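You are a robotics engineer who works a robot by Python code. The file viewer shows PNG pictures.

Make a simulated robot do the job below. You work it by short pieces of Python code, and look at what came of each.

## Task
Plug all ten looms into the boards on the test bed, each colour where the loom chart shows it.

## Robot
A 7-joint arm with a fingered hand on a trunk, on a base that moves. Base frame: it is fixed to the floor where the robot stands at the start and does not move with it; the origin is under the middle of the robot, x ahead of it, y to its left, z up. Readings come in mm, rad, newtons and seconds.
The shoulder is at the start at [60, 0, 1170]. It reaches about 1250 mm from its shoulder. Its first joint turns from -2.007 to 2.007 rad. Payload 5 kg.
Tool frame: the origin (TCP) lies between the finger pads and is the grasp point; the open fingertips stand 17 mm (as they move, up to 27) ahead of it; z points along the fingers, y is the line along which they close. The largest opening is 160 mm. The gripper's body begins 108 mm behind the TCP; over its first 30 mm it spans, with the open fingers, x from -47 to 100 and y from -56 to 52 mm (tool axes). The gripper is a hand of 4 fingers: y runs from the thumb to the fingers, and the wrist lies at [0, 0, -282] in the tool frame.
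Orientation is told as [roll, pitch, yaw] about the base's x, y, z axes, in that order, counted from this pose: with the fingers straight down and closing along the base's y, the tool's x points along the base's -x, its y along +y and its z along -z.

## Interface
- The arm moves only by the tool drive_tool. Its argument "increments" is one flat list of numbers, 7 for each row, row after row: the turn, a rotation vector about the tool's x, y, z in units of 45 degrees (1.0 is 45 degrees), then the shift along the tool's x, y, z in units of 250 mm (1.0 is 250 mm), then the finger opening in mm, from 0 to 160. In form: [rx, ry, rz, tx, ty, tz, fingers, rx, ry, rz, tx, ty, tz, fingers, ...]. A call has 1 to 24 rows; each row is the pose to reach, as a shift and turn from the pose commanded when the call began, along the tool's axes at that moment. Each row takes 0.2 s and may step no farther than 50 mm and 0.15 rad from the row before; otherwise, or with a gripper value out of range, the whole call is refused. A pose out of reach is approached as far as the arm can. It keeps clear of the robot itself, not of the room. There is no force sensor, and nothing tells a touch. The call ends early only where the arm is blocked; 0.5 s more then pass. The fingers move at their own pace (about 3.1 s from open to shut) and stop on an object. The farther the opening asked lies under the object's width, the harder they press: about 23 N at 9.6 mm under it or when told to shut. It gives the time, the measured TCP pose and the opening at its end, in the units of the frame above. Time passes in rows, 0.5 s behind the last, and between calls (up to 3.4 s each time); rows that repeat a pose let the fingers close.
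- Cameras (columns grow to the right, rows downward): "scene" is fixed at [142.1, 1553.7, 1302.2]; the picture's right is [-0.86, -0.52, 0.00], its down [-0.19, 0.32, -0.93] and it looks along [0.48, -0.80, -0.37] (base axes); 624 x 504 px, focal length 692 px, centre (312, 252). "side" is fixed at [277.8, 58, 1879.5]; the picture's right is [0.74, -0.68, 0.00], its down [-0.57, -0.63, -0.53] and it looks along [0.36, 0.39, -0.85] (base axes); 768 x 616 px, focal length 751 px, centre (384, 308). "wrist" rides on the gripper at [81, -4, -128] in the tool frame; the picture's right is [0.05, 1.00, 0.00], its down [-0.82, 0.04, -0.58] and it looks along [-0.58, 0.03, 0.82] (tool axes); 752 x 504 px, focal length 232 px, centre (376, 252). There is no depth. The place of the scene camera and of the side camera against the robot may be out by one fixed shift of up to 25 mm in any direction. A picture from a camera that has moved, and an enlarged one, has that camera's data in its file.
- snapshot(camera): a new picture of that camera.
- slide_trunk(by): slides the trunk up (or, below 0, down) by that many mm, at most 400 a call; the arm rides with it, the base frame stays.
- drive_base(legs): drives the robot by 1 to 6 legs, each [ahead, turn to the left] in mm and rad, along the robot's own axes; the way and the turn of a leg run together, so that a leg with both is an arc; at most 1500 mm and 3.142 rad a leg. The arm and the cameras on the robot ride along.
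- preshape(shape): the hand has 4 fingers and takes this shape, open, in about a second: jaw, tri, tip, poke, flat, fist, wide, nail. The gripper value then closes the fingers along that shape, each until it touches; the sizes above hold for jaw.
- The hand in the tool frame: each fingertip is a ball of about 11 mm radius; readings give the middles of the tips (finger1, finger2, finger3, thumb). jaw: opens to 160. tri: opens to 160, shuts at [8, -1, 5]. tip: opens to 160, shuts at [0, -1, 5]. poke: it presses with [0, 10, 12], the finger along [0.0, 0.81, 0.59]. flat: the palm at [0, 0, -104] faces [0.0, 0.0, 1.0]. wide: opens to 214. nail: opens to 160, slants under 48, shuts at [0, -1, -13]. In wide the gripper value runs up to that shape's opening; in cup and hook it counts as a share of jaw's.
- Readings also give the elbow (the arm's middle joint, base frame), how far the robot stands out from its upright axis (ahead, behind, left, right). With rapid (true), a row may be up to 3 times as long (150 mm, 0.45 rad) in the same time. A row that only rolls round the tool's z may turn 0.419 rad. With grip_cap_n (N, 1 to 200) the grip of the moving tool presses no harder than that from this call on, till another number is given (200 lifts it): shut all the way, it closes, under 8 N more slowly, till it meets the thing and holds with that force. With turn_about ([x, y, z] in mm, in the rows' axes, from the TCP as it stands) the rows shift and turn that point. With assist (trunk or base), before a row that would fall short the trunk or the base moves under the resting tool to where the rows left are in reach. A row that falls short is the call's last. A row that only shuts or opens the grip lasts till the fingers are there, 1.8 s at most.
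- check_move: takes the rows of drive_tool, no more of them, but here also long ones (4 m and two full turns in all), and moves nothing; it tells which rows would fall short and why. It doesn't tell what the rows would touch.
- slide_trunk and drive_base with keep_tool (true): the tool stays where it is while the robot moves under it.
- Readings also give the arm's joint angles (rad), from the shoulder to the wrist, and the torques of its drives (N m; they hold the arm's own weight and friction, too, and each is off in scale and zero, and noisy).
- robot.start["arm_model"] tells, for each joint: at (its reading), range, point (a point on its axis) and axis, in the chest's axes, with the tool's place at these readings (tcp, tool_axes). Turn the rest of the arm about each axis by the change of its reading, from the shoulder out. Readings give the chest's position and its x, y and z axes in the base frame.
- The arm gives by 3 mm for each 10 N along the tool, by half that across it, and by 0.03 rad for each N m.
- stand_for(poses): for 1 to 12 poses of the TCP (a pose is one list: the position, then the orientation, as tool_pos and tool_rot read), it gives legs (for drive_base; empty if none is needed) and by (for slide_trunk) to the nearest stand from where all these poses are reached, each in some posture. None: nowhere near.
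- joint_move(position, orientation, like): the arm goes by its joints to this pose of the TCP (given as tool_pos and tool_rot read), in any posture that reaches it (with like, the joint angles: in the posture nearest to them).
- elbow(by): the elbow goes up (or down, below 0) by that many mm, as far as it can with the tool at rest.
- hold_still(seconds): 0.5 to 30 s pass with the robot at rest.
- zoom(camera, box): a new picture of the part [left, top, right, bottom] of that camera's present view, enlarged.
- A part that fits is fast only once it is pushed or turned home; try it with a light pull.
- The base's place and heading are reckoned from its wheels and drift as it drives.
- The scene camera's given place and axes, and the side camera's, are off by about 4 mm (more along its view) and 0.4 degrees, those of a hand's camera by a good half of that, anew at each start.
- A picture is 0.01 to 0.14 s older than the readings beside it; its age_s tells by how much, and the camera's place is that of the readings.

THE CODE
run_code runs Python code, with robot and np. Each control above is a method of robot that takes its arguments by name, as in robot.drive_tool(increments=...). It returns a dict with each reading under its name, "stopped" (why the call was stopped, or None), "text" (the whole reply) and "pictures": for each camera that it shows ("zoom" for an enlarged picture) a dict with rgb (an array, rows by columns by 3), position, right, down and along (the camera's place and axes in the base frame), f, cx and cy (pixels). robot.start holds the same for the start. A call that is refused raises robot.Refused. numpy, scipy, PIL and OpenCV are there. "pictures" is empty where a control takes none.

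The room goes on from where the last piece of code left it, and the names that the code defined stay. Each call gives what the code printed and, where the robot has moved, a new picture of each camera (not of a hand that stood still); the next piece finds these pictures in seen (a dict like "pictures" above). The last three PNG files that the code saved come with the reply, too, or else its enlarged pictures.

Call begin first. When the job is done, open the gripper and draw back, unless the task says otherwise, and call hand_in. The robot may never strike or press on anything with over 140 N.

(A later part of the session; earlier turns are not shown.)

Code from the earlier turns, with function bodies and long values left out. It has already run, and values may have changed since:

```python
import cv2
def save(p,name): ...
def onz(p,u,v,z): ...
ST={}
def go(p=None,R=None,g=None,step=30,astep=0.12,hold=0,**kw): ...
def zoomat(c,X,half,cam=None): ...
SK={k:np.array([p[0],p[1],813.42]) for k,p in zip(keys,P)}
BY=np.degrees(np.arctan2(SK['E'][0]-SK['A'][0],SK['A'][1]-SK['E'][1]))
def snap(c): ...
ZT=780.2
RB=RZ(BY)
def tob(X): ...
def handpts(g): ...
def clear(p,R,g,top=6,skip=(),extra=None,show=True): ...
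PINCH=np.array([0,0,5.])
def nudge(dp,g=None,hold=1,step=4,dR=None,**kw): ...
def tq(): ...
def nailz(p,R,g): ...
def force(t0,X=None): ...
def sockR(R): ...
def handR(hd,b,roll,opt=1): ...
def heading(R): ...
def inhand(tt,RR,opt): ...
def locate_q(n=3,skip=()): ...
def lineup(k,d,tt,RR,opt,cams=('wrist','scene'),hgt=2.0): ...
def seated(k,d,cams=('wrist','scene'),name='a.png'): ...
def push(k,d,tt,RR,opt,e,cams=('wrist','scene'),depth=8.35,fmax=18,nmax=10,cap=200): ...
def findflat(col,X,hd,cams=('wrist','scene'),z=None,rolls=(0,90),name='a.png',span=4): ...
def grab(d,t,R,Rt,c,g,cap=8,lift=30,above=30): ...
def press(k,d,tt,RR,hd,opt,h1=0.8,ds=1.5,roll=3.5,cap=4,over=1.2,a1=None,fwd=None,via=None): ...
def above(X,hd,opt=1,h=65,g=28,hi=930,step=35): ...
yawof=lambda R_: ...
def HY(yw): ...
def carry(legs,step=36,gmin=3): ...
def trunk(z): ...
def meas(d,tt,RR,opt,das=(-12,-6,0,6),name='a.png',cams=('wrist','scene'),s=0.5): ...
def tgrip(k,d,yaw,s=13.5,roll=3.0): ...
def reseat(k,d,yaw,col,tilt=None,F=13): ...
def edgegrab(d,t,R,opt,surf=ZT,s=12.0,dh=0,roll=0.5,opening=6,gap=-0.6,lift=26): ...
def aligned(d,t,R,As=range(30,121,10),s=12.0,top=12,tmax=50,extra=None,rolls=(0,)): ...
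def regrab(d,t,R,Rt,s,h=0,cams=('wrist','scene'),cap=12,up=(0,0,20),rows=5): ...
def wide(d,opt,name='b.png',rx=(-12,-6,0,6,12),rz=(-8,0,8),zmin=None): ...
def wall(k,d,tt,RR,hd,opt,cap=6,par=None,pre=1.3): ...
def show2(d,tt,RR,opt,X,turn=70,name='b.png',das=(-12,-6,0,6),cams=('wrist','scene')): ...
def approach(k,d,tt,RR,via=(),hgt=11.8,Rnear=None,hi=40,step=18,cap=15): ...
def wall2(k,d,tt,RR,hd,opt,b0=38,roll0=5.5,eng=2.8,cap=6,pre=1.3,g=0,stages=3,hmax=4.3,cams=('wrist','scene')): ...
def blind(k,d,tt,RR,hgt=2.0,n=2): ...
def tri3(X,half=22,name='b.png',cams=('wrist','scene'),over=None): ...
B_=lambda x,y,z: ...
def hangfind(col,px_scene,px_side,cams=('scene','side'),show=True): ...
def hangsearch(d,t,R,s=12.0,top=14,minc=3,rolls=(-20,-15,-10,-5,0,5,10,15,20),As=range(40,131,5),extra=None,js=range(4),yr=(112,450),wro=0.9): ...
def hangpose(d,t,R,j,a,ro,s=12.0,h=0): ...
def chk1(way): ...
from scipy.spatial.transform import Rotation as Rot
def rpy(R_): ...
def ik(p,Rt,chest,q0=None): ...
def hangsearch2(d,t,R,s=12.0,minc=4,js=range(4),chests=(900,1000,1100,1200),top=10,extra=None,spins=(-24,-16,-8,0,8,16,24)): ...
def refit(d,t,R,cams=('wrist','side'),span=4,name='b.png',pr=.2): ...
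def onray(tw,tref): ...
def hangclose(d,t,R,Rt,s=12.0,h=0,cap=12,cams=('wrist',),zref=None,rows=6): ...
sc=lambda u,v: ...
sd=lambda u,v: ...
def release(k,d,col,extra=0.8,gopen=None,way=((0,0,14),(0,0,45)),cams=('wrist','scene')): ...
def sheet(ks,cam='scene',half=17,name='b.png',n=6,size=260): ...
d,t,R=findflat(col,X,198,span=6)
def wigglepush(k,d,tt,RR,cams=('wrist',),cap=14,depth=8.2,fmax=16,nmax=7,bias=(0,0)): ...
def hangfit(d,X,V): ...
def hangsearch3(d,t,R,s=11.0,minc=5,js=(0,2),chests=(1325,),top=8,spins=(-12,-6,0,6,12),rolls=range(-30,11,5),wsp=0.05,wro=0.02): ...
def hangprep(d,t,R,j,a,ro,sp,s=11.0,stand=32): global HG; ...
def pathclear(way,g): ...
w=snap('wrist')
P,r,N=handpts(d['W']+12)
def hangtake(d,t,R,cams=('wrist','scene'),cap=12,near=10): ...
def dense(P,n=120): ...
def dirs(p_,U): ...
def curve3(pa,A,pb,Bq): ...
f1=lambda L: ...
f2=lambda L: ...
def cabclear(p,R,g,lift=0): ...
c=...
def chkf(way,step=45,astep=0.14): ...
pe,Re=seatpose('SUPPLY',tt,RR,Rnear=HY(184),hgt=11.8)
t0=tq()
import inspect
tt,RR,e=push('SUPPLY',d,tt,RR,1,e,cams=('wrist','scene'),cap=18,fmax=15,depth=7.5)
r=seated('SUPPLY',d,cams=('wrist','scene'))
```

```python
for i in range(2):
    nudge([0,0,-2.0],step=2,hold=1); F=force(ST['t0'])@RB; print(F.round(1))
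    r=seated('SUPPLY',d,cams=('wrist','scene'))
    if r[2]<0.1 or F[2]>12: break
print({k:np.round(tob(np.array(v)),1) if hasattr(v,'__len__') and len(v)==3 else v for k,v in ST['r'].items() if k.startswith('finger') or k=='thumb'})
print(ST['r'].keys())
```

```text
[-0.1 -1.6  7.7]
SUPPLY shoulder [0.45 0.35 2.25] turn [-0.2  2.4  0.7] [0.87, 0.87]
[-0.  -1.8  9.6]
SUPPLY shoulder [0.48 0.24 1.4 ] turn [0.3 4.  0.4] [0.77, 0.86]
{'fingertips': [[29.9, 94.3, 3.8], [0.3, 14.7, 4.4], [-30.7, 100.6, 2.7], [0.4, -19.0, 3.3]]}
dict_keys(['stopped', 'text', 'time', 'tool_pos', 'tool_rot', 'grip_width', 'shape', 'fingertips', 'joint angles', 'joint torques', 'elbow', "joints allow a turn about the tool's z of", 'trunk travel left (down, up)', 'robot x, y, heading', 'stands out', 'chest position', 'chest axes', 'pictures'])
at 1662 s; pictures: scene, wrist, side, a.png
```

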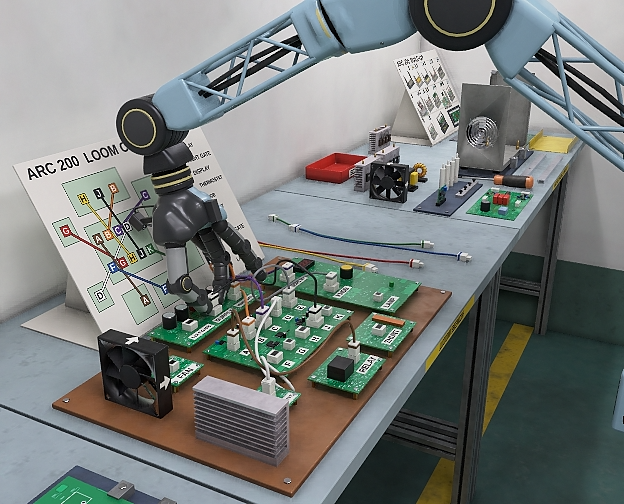

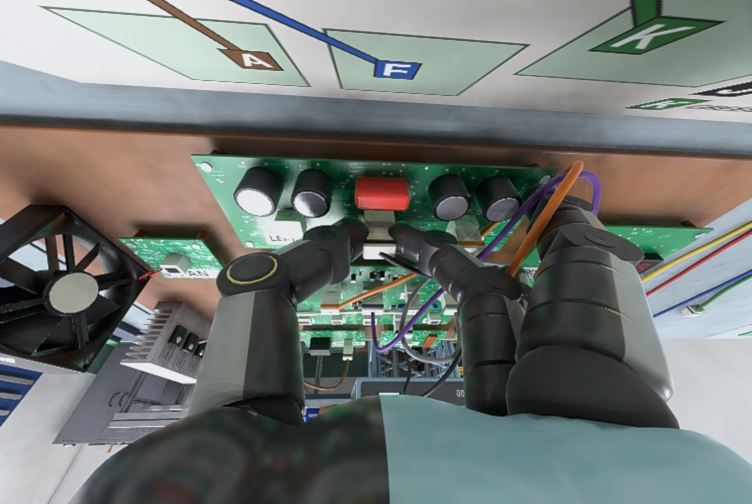

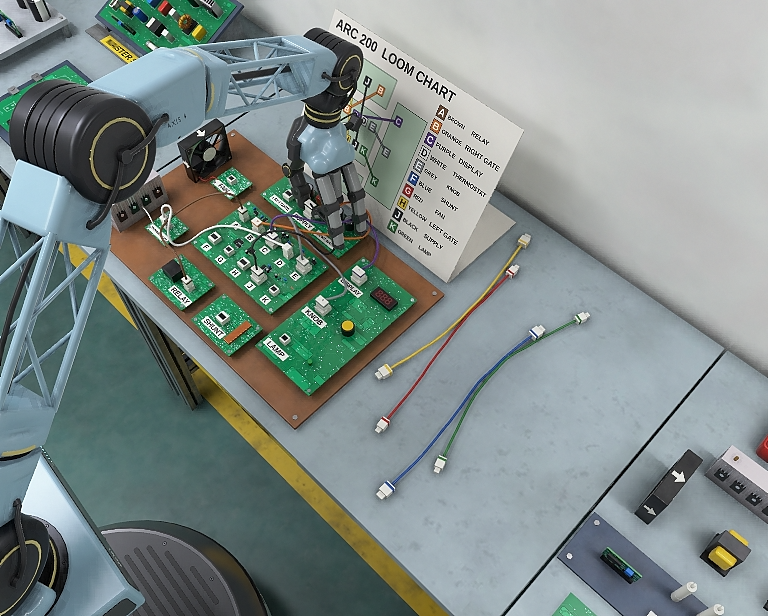

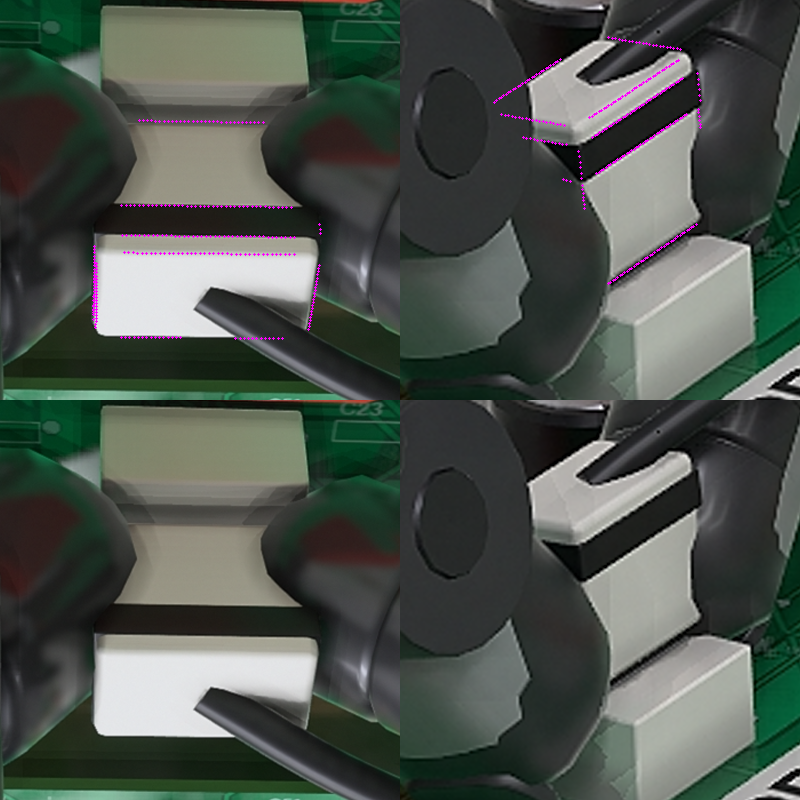

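```python
r=release('SUPPLY',d,'black',extra=0,gopen=d['W']+4,way=((0,0,14),(0,0,48)))
```

```text
unload [ 1. -2.  5.]
SUPPLY shoulder [0.43 0.14 1.14] turn [0.6 2.3 0.2] [0.82, 0.94]
at 1669 s; pictures: scene, wrist, side, a.png
```

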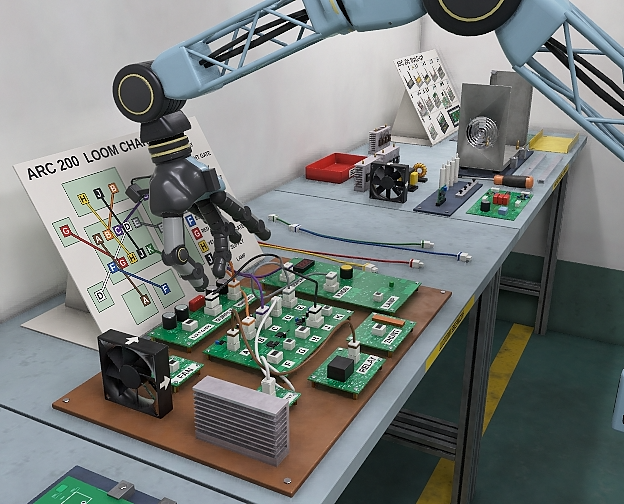

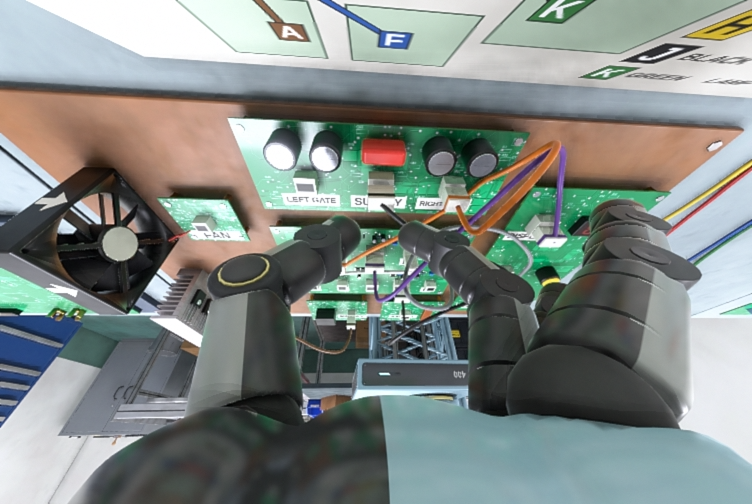

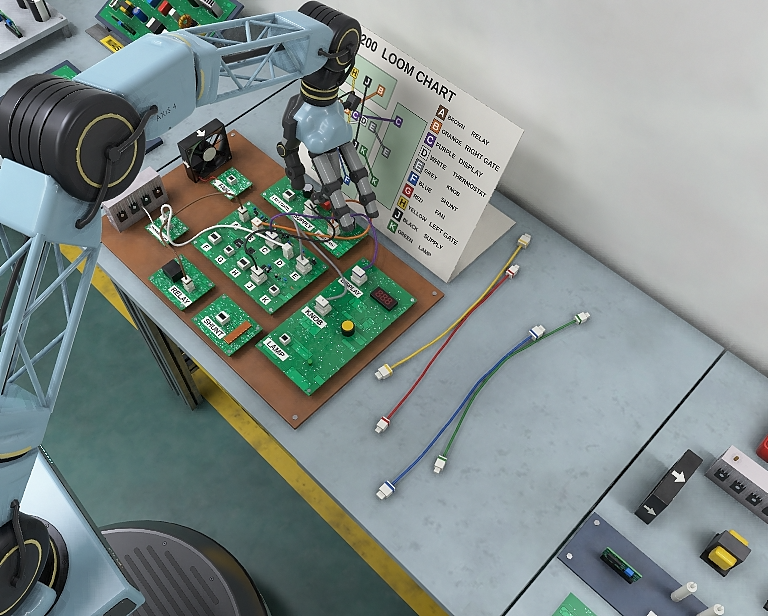

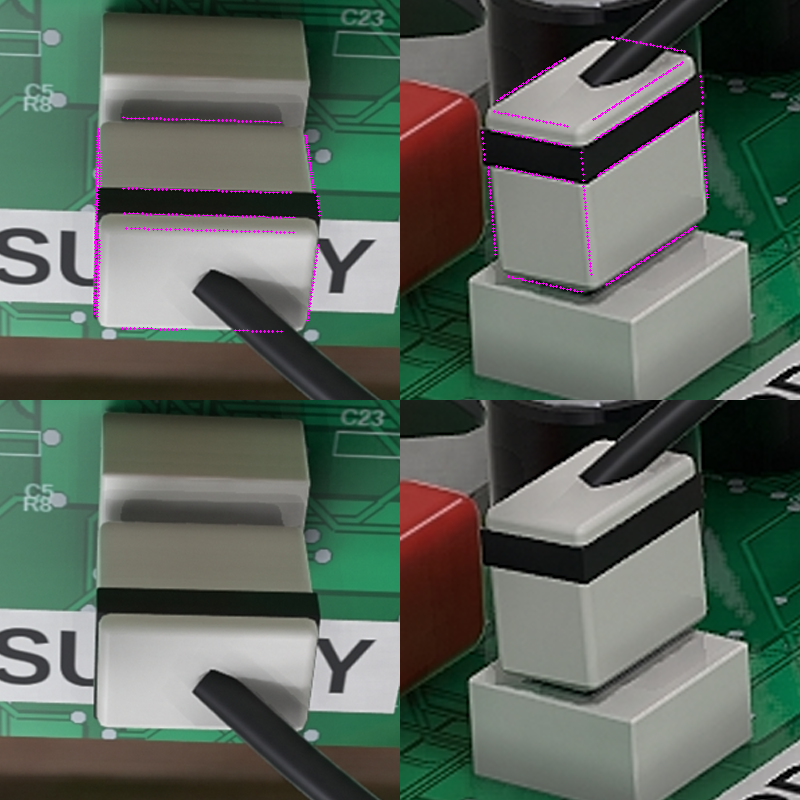

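```python
for yaw in (180,360):
    p,Rt,t,Q=tgrip('SUPPLY',d,yaw,14)
    print(yaw,tob(p)); clear(p,Rt,d['W']+7,skip=('pSUPPLY',)); clear(p-[0,0,5],Rt,d['W']-6,skip=('pSUPPLY',)); clear(p+[0,0,40],Rt,d['W']+7)
print(tob(ST['p']), yawof(ST['R']), ST['q'])
```

```text
180 [ 90.94   0.27 831.84]
[(5.3, 'pRGATE', 'fj'), (5.3, 'pRGATE', 'fmid'), (6.4, 'pRGATE', 'ftip'), (8.7, 'sSUPPLY', 'ttip'), (9.3, 'sSUPPLY', 'ftip'), (9.3, 'supb', 'tnail')]
[(0.8, 'sSUPPLY', 'ttip'), (1.0, 'sSUPPLY', 'ftip'), (4.6, 'supb', 'tnail'), (6.5, 'supb', 'fnail'), (7.1, 'pRGATE', 'fj'), (7.1, 'pRGATE', 'fmid')]
[(26.1, 'pSUPPLY', 'fnail'), (26.5, 'pSUPPLY', 'ttip'), (27.1, 'pSUPPLY', 'tnail'), (27.8, 'pSUPPLY', 'ftip'), (35.0, 'cap46', 'tnail'), (35.5, 'pRGATE', 'ftip')]
360 [ 90.94  -0.25 831.84]
[(7.3, 'pRGATE', 'tj'), (7.3, 'pRGATE', 'tmid'), (7.9, 'pRGATE', 'ttip'), (8.7, 'sSUPPLY', 'ttip'), (9.3, 'sSUPPLY', 'ftip'), (9.3, 'supb', 'tnail')]
[(0.8, 'sSUPPLY', 'ttip'), (1.0, 'sSUPPLY', 'ftip'), (4.6, 'supb', 'tnail'), (6.5, 'supb', 'fnail'), (7.3, 'supb', 'ttip'), (9.3, 'pRGATE', 'tmid')]
[(26.1, 'pSUPPLY', 'fnail'), (26.5, 'pSUPPLY', 'ttip'), (27.1, 'pSUPPLY', 'tnail'), (27.8, 'pSUPPLY', 'ftip'), (31.2, 'pRGATE', 'tnail'), (32.4, 'pRGATE', 'ttip')]
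[ 93.53   3.1  870.1 ] 183.5862948792195 [-0.46  0.81 -0.22  1.21  0.18  1.42  1.73]
at 1669 s; pictures: none, as the robot has not moved
```

```python
Q=sockR(ST['plug'][1]); Rt_=RB@Rot.from_rotvec(np.radians([0.6,2.3,0.2])).as_matrix()@RB.T@Q
r=reseat('SUPPLY',d,180,'black',tilt=(SK['SUPPLY']+[0,0,1.1],Rt_),F=14)
```

```text
press [ 0.  0. 14.] unload [-0. -1.  7.]
SUPPLY shoulder [ 0.18 -0.31 -0.47] turn [ 0.  -0.6 -0. ] [0.69, 0.94]
at 1683 s; pictures: scene, wrist, side, a.png
```

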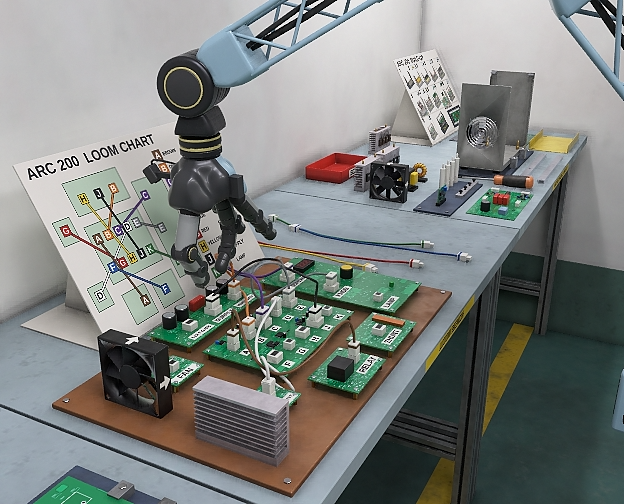

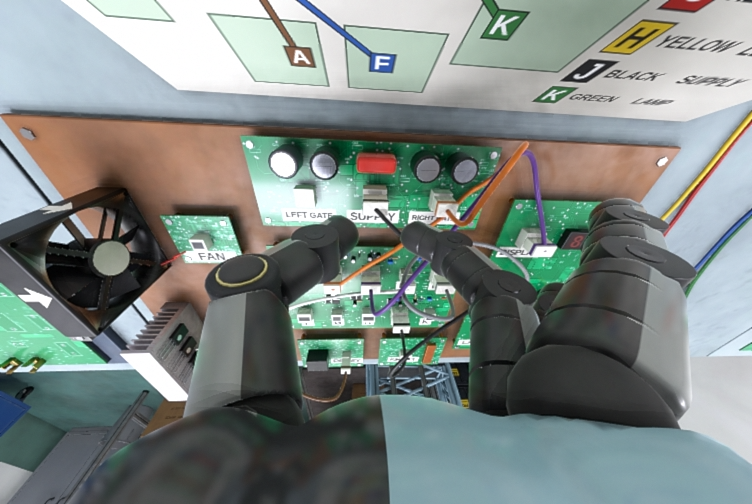

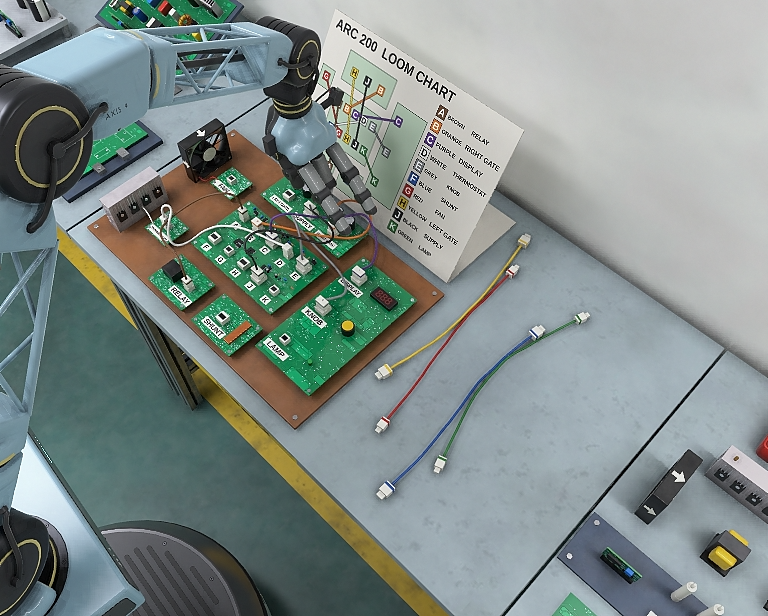

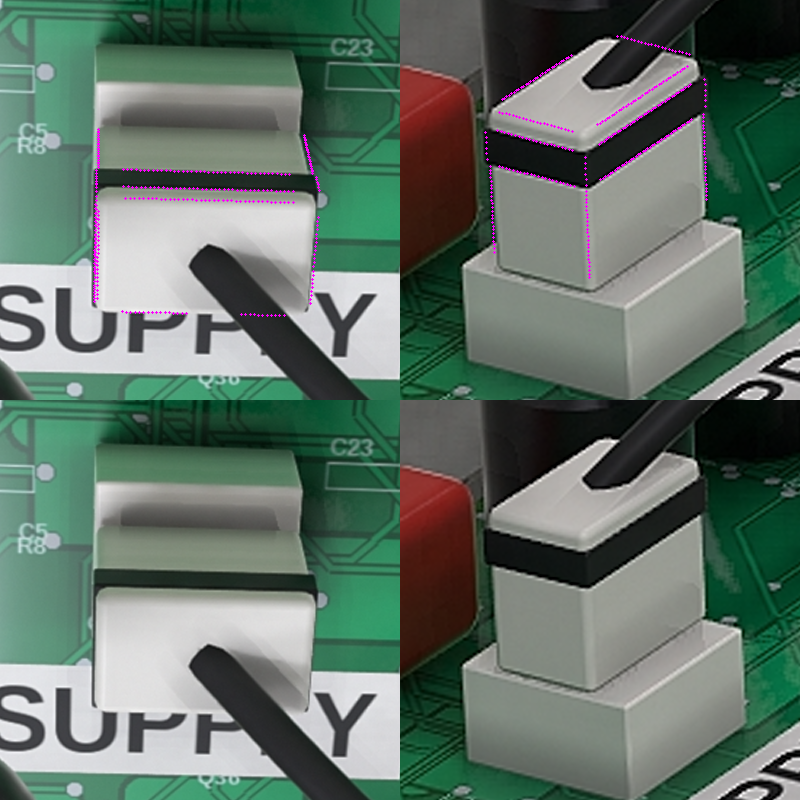

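```python
nudge(RB@[-10,0,60],step=15,hold=0); go(B_(40,-60,960),HY(184),step=25)
X=np.array([601,422,ZT+6.]); above(X,190,1,hi=960)
sheet(['RGATE','C','DISPLAY','E','SUPPLY','B'],name='b.png')
locate_q(); d,t,R=findflat('red',X,190,span=6)
```

```text
[592.55 419.4  786.04] bed [-115.36 -378.95  786.04] heading -169 slant 0 roll -0 W 12.95 [0.98, 0.91]
at 1689 s; pictures: scene, wrist, side, b.png, a.png
```

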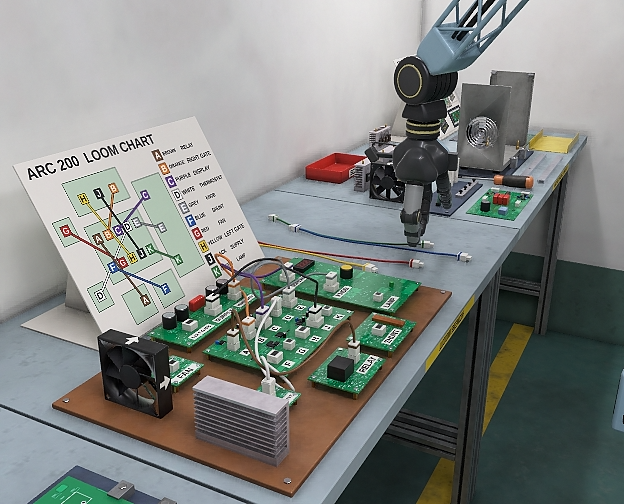

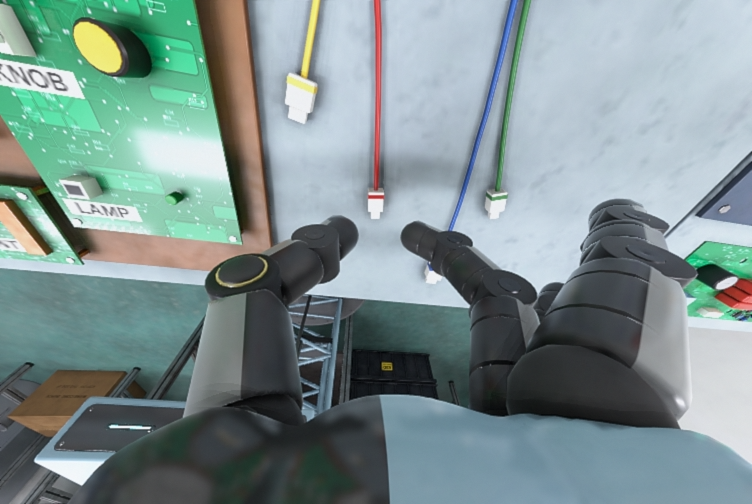

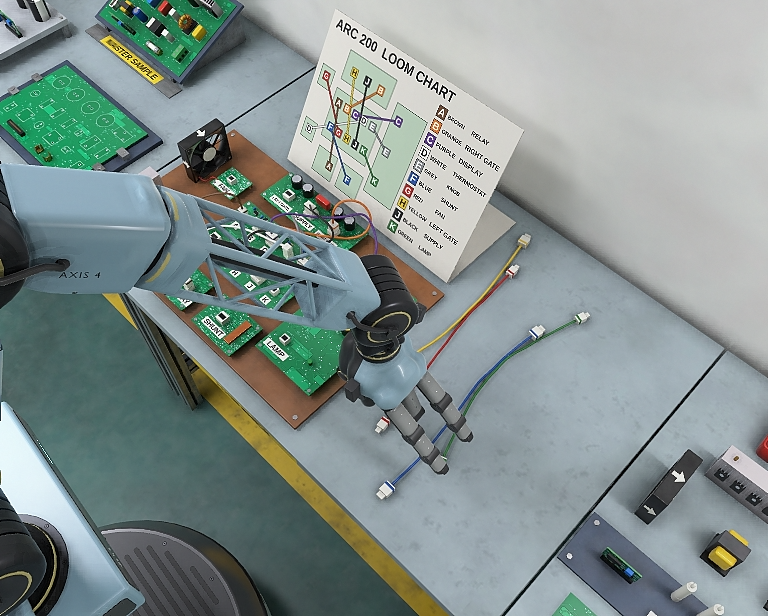

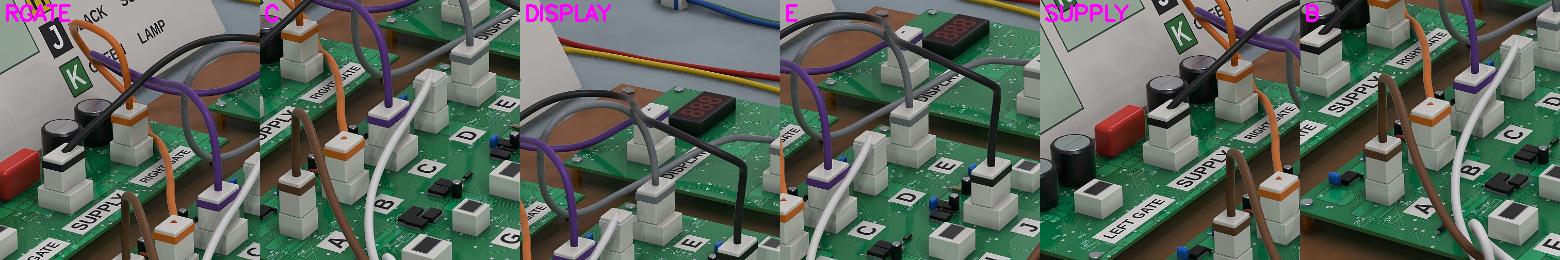

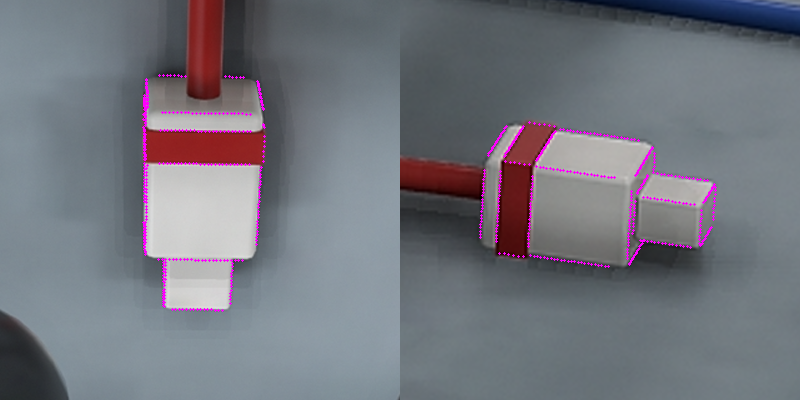

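```python
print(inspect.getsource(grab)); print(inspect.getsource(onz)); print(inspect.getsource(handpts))
w=snap('wrist'); Xg=onz(w,(496,203),ZT+6); print(Xg)
dg,tg,Rg=findflat('green',Xg,195,span=6,name='b.png')
for px in ((515,5),(490,100),(470,175),(455,225)): print('blue',onz(w,px,ZT+2))
for px in ((527,5),(515,100),(503,175)): print('green',onz(w,px,ZT+2))
Rt=handR(heading(R),0,0.5,1); c=t-R[:,0]*12; c[2]=0; c[2]=ZT-0.6-nailz(c-Rt@PINCH,Rt,d['W']).min()
P,r,N=handpts(d['W']+6); W_=c-Rt@PINCH+P@Rt.T
for nm in set(N):
    m=N==nm; i=np.argmin(W_[m][:,2]-r[m]); 
    if W_[m][i,2]-r[m][i]<ZT+20: print(nm,W_[m][i],r[m][i])
```

```text
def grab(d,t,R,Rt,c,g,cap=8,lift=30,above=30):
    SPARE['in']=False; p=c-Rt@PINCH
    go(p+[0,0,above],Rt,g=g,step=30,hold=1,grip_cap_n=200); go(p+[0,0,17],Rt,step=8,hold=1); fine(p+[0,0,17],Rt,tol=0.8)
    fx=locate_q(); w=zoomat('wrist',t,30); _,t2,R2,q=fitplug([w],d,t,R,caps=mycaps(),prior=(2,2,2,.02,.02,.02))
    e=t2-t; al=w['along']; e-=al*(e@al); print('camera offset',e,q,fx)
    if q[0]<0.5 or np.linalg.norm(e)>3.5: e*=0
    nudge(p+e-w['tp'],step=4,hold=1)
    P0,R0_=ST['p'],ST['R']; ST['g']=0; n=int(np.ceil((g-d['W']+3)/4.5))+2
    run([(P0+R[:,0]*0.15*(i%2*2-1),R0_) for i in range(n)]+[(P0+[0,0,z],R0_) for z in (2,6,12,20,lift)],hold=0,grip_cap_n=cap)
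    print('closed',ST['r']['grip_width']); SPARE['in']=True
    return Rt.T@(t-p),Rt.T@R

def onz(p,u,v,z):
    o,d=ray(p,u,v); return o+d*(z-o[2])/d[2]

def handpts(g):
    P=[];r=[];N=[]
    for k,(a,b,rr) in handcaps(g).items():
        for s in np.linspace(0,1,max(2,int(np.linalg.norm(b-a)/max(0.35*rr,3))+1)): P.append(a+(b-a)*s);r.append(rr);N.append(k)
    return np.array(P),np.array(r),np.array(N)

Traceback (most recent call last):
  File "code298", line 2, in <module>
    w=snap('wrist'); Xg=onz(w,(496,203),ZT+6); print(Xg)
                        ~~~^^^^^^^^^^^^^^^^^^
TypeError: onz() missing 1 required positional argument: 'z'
at 1689 s; pictures: none, as the robot has not moved
```

```python
w=snap('wrist'); Xg=onz(w,496,203,ZT+6); print(Xg)
dg,tg,Rg=findflat('green',Xg,195,span=6,name='b.png')
for px in ((515,5),(490,100),(470,175),(455,225)): print('blue',onz(w,*px,ZT+2))
for px in ((527,5),(515,100),(503,175)): print('green',onz(w,*px,ZT+2))
Rt=handR(heading(R),0,0.5,1); c=t-R[:,0]*12; c[2]=0; c[2]=ZT-0.6-nailz(c-Rt@PINCH,Rt,d['W']).min()
P,r,N=handpts(d['W']+6); W_=c-Rt@PINCH+P@Rt.T
for nm in set(N):
    m=N==nm; i=np.argmin(W_[m][:,2]-r[m]); 
    if W_[m][i,2]-r[m][i]<ZT+20: print(nm,W_[m][i],r[m][i])
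```

```text
[621.4  313.98 786.2 ]
[614.96 312.62 786.12] bed [ -99.87 -486.95  786.12] heading -159 slant -0 roll -0 W 12.95 [0.99, 0.93]
blue [738.09 366.48 782.2 ]
blue [691.29 357.11 782.2 ]
blue [638.68 346.81 782.2 ]
blue [590.84 339.12 782.2 ]
green [739.79 359.35 782.2 ]
green [695.38 339.23 782.2 ]
green [644.83 318.71 782.2 ]
fnail [602.45 403.4  781.04] 1.0
ttip [600.36 442.27 794.  ] 11.7
fmid [611.59 384.02 808.82] 11.0
fj [609.62 383.64 808.82] 11.0
tnail [593.34 444.36 780.77] 1.0
ftip [607.94 402.93 792.05] 9.9
at 1689 s; pictures: b.png
```

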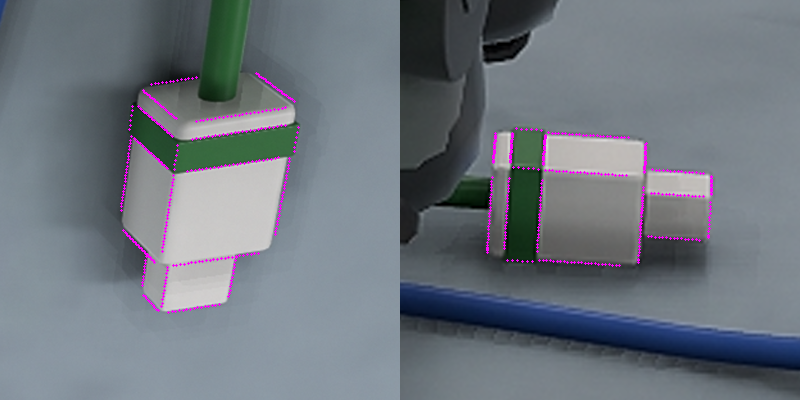

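```python
trunk(915)
tt,RR=edgegrab(d,t,R,1)
print(inhand(tt,RR,1),ST['r']['fingertips'])
```

```text
trunk None 917.5 [-0.02  0.24 -0.28  2.03  0.04  0.86  1.1 ]
[(-0.4, 'table', 'tnail'), (-0.2, 'table', 'fnail'), (2.0, 'table', 'ftip')]
camera offset [ 1.04  0.42 -0.78] [0.93] False
closed 10.2
bed [-115.46 -377.78  812.35] n [-0.99 -0.12  0.01] [0.9, 0.85] a=-1.0 pinch [-12.23   1.56   7.49] y [ 0.01  1.   -0.07] g 10.2
(np.float64(-1.037250063206805), array([-12.23,   1.56,   7.49])) [[30.1, 94.9, 5.1], [0.2, 12.8, 5.6], [-29.8, 94.6, 5.0], [-0.3, -18.0, 3.6]]
at 1698 s; pictures: scene, wrist, side, b.png
```

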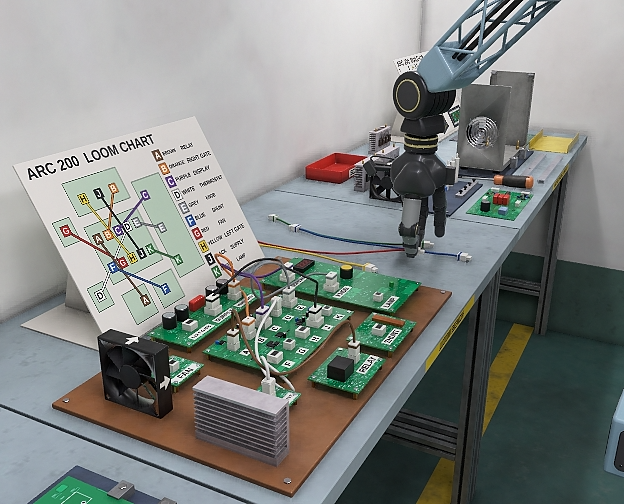

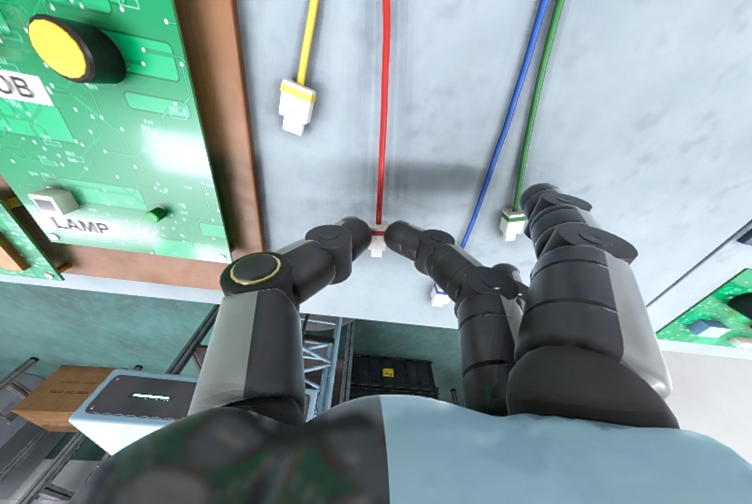

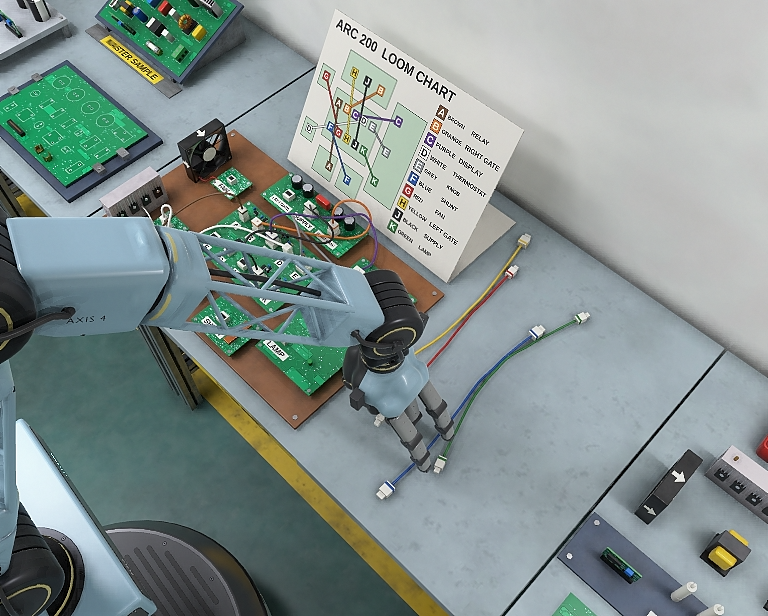

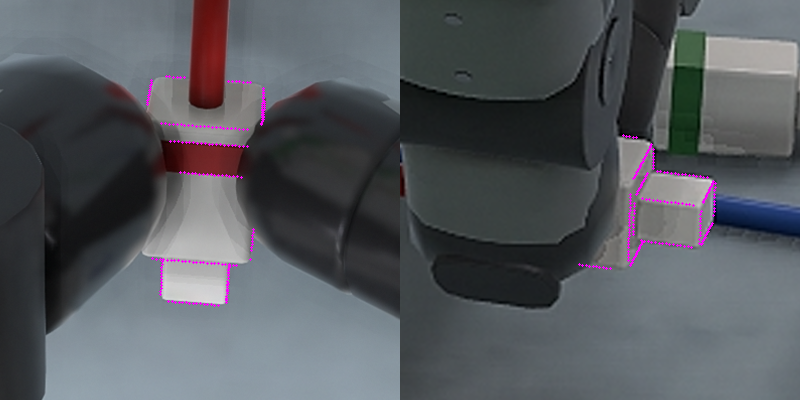

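```python
carry([[((630,424,880),190),((690,428,1000),188),((745,432,1110),186),((750,434,1195),184)]],step=30)
robot.hold_still(seconds=1.0)
carry([[((735,515,1195),184),((735,525,1130),184),((680,580,1010),184),((605,625,890),184)]],step=30)
tt,RR=meas(d,tt,RR,1,das=(-20,-10,0,10),s=0.7); print(ST['q'])
```

```text
g 9.6 g 9.6 bed [-103.41 -177.13  877.92] n [-1.   -0.01  0.04] [0.88, 0.75] a=-2.5 pinch [-12.15   1.44   8.34] y [ 0.01  1.   -0.09] g 9.6
[-0.33  0.18 -0.2   2.   -0.01  0.96  1.63]
at 1706 s; pictures: scene, wrist, side, a.png
```

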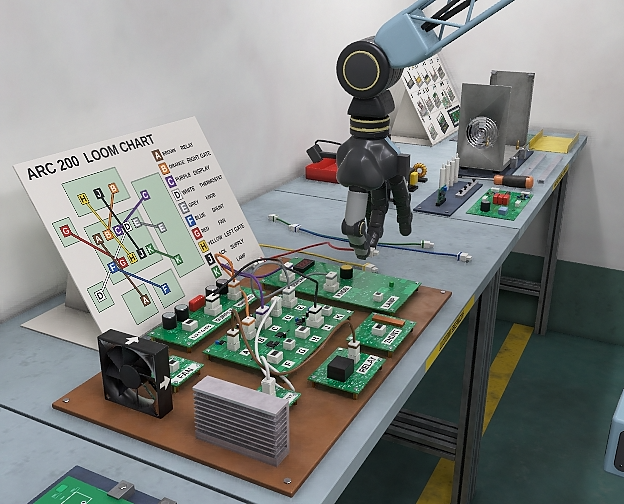

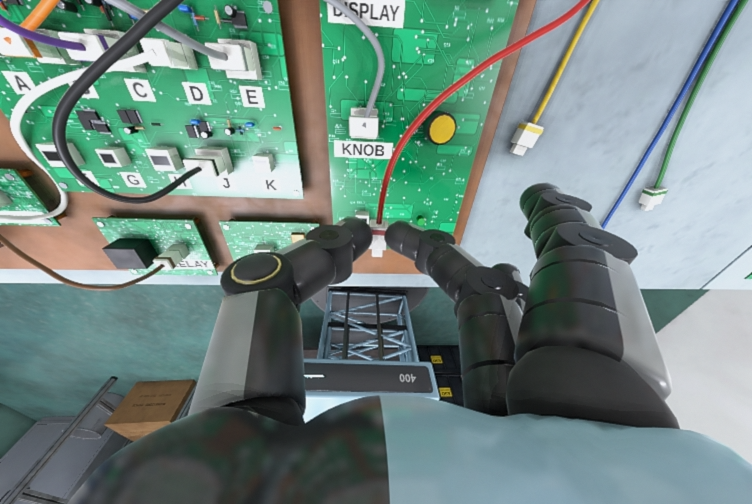

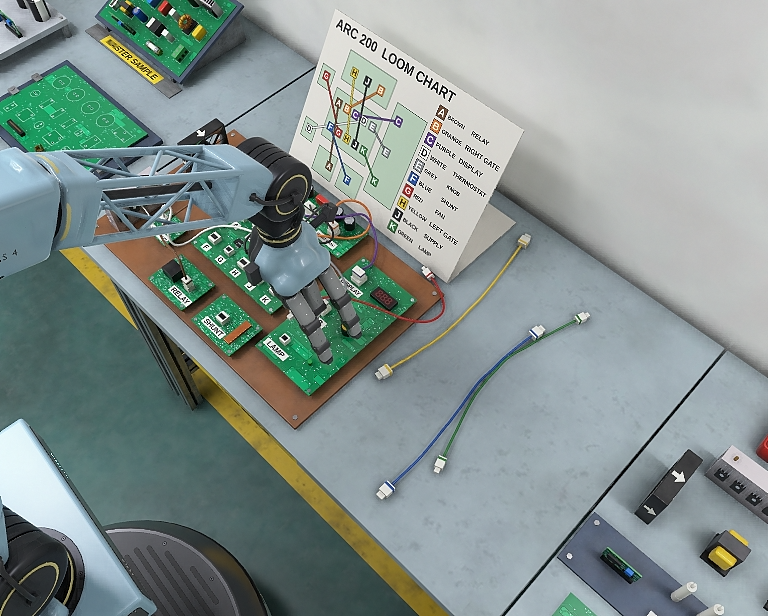

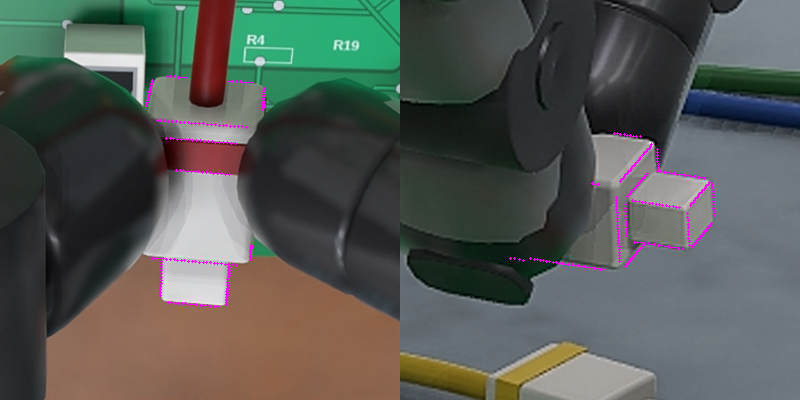

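```python
tt,RR=press('LAMP',d,tt,RR,180+BY,1,ds=1,a1=20,h1=0.6)
tt,RR=meas(d,tt,RR,1,das=(-20,-10,0,10),s=0.7); print(ST['r']['fingertips'])
```

```text
h1 0.6 [(0.4, 'dispb', 'tnail'), (0.6, 'sLAMP', 'ttip'), (0.8, 'sLAMP', 'ftip')]
g 6.3 h 0.5
bed [-129.89 -164.04  834.05] n [-1.    0.06  0.01] [0.83, 0.97] a=18.9 pinch [-14.43  -0.38  -0.79] y [-0.06  1.    0.07] g 5.9
[[30.3, 94.7, 3.5], [-0.3, 10.9, 6.9], [-30.1, 95.1, 5.6], [-0.2, -14.7, 2.8]]
at 1714 s; pictures: scene, wrist, side, a.png
```

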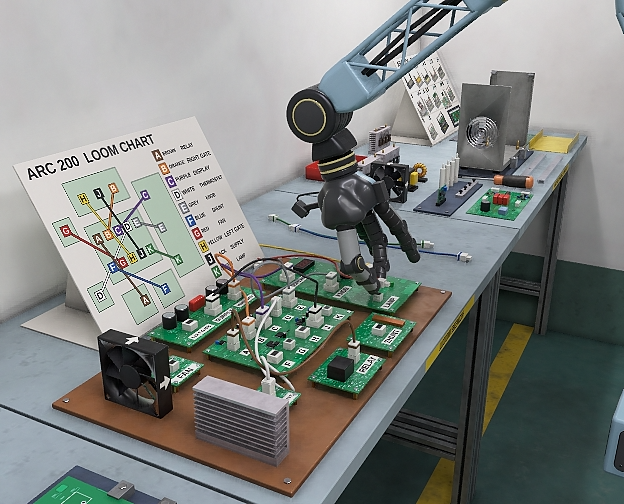

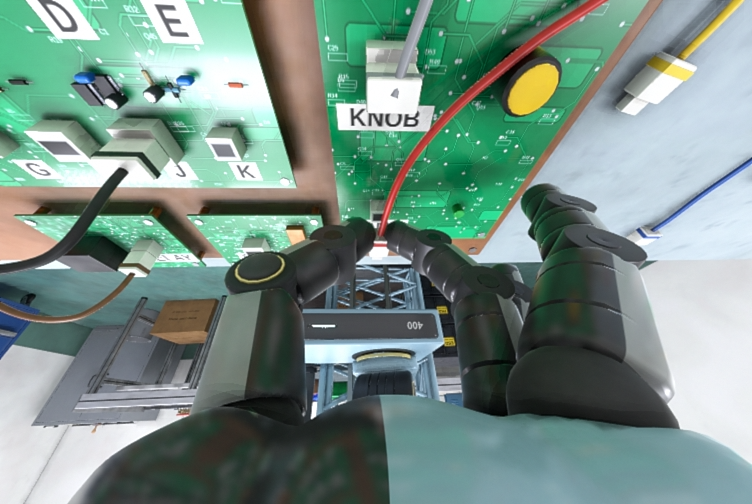

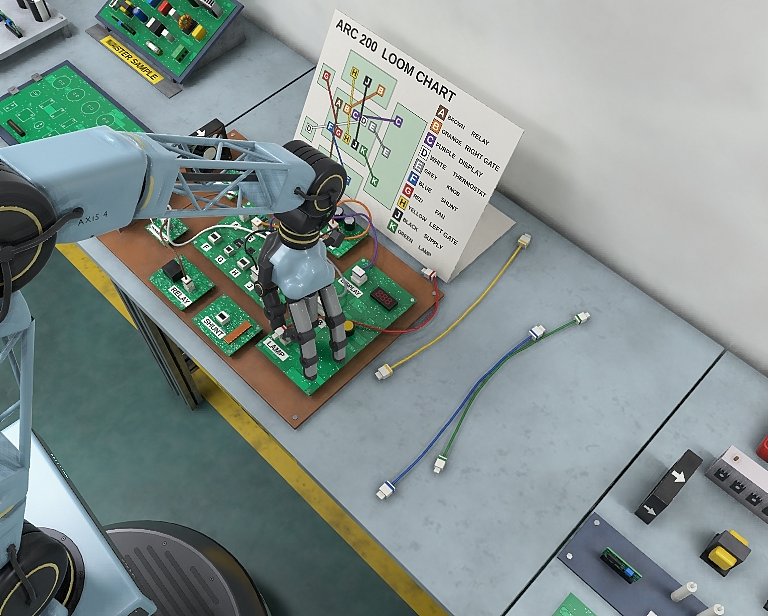

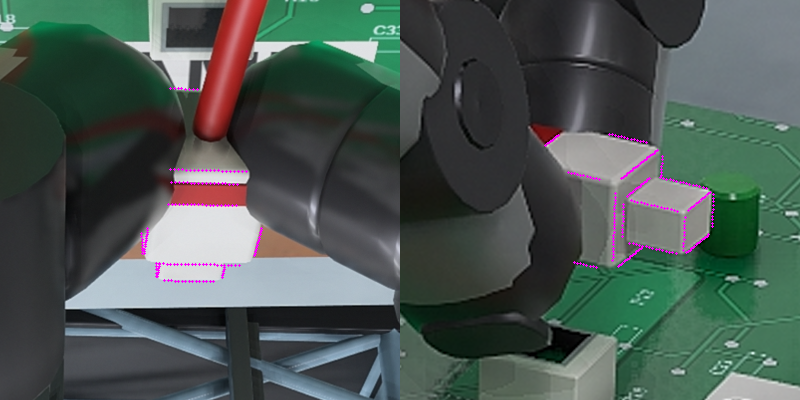

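```python
src=inspect.getsource(wall2).replace('def wall2(','def wall3(').replace('hmax=4.3,','hmax=4.3,amax=99,smax=15.8,').replace('if pin[2]>hmax: break','if pin[2]>hmax or a>amax or -pin[0]>smax: break')
import linecache
def define(src,name):
    linecache.cache[name]=(len(src),None,src.splitlines(True),name); exec(compile(src,name,'exec'),globals())
define(src,'wall3src')
trunk(786)
tt,RR=wall3('LAMP',d,tt,RR,180+BY,1,stages=6,hmax=3.5,amax=60)
```

```text
trunk None 783.7 [-0.32  0.27 -0.18  1.73  0.02  1.5   1.64]
(4.8, 'dispb', 'sp-30') 2.8 48
fix True [ 0.48  0.   -0.63]
stage 0 aim 24 a 25 s 13.8 h -0.5 [0.82, 1.0] y [-0.05  1.    0.05] g 5.1 tips 28.4
stage 1 aim 36 a 37 s 13.3 h -0.3 [0.89, 0.38] y [-0.02  1.    0.01] g 5.0 tips 26.6
stage 2 aim 55 a 55 s 13.4 h 0.5 [0.63, 0.67] y [-0.07  1.    0.01] g 5.6 tips 24.6
stage 3 aim 74 a 76 s 15.0 h 1.4 [0.9, 0.64] y [-0.1   0.99 -0.  ] g 5.8 tips 23.5
at 1730 s; pictures: scene, wrist, side, a.png
```

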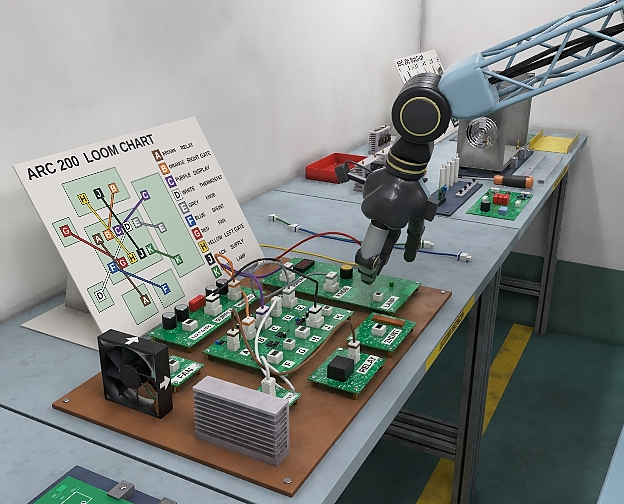

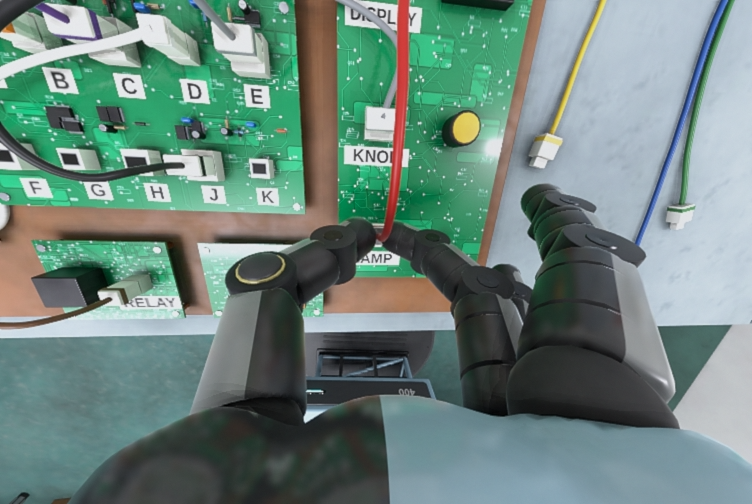

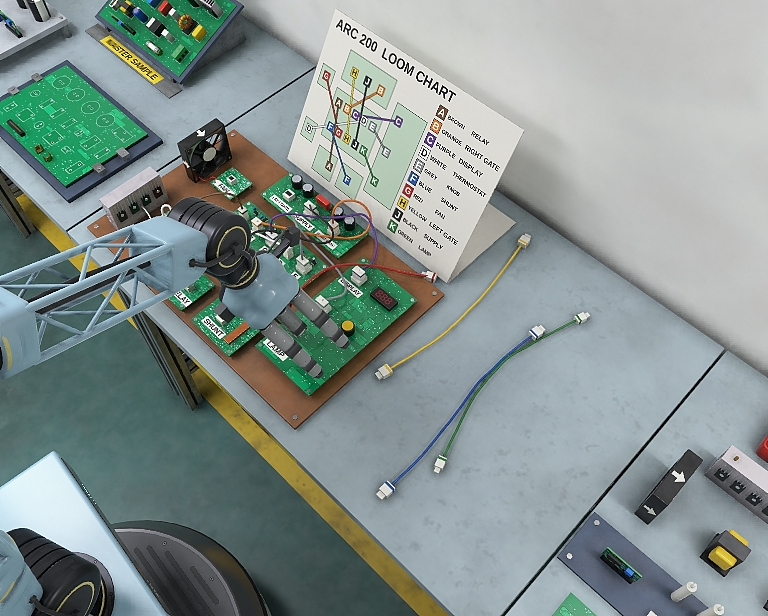

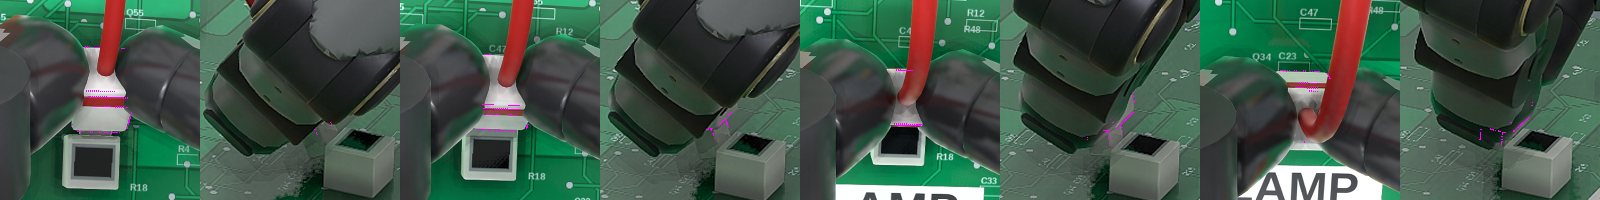

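```python
tt,RR,Rk=show2(d,tt,RR,1,B_(-125,-175,875),turn=66)
print(inhand(tt,RR,1),ST['r']['fingertips'])
```

```text
[(-4.2, [0.85, 0.34]), (-0.0, [0.58, 0.75]), (0.1, [0.74, 0.66]), (0.0, [0.58, 0.75]), (4.6, [0.81, 0.31])]
a 69 s 12.9 h 1.4 y [-0.1   0.99  0.04] [0.74, 0.66]
side 1.2 g 5.9
(np.float64(68.63320609751938), array([-12.95,   1.17,   1.35])) [[30.2, 94.7, 3.1], [0.2, 9.1, 4.7], [-30.3, 94.5, 3.9], [-0.4, -14.0, 3.5]]
at 1736 s; pictures: scene, wrist, side, b.png
```

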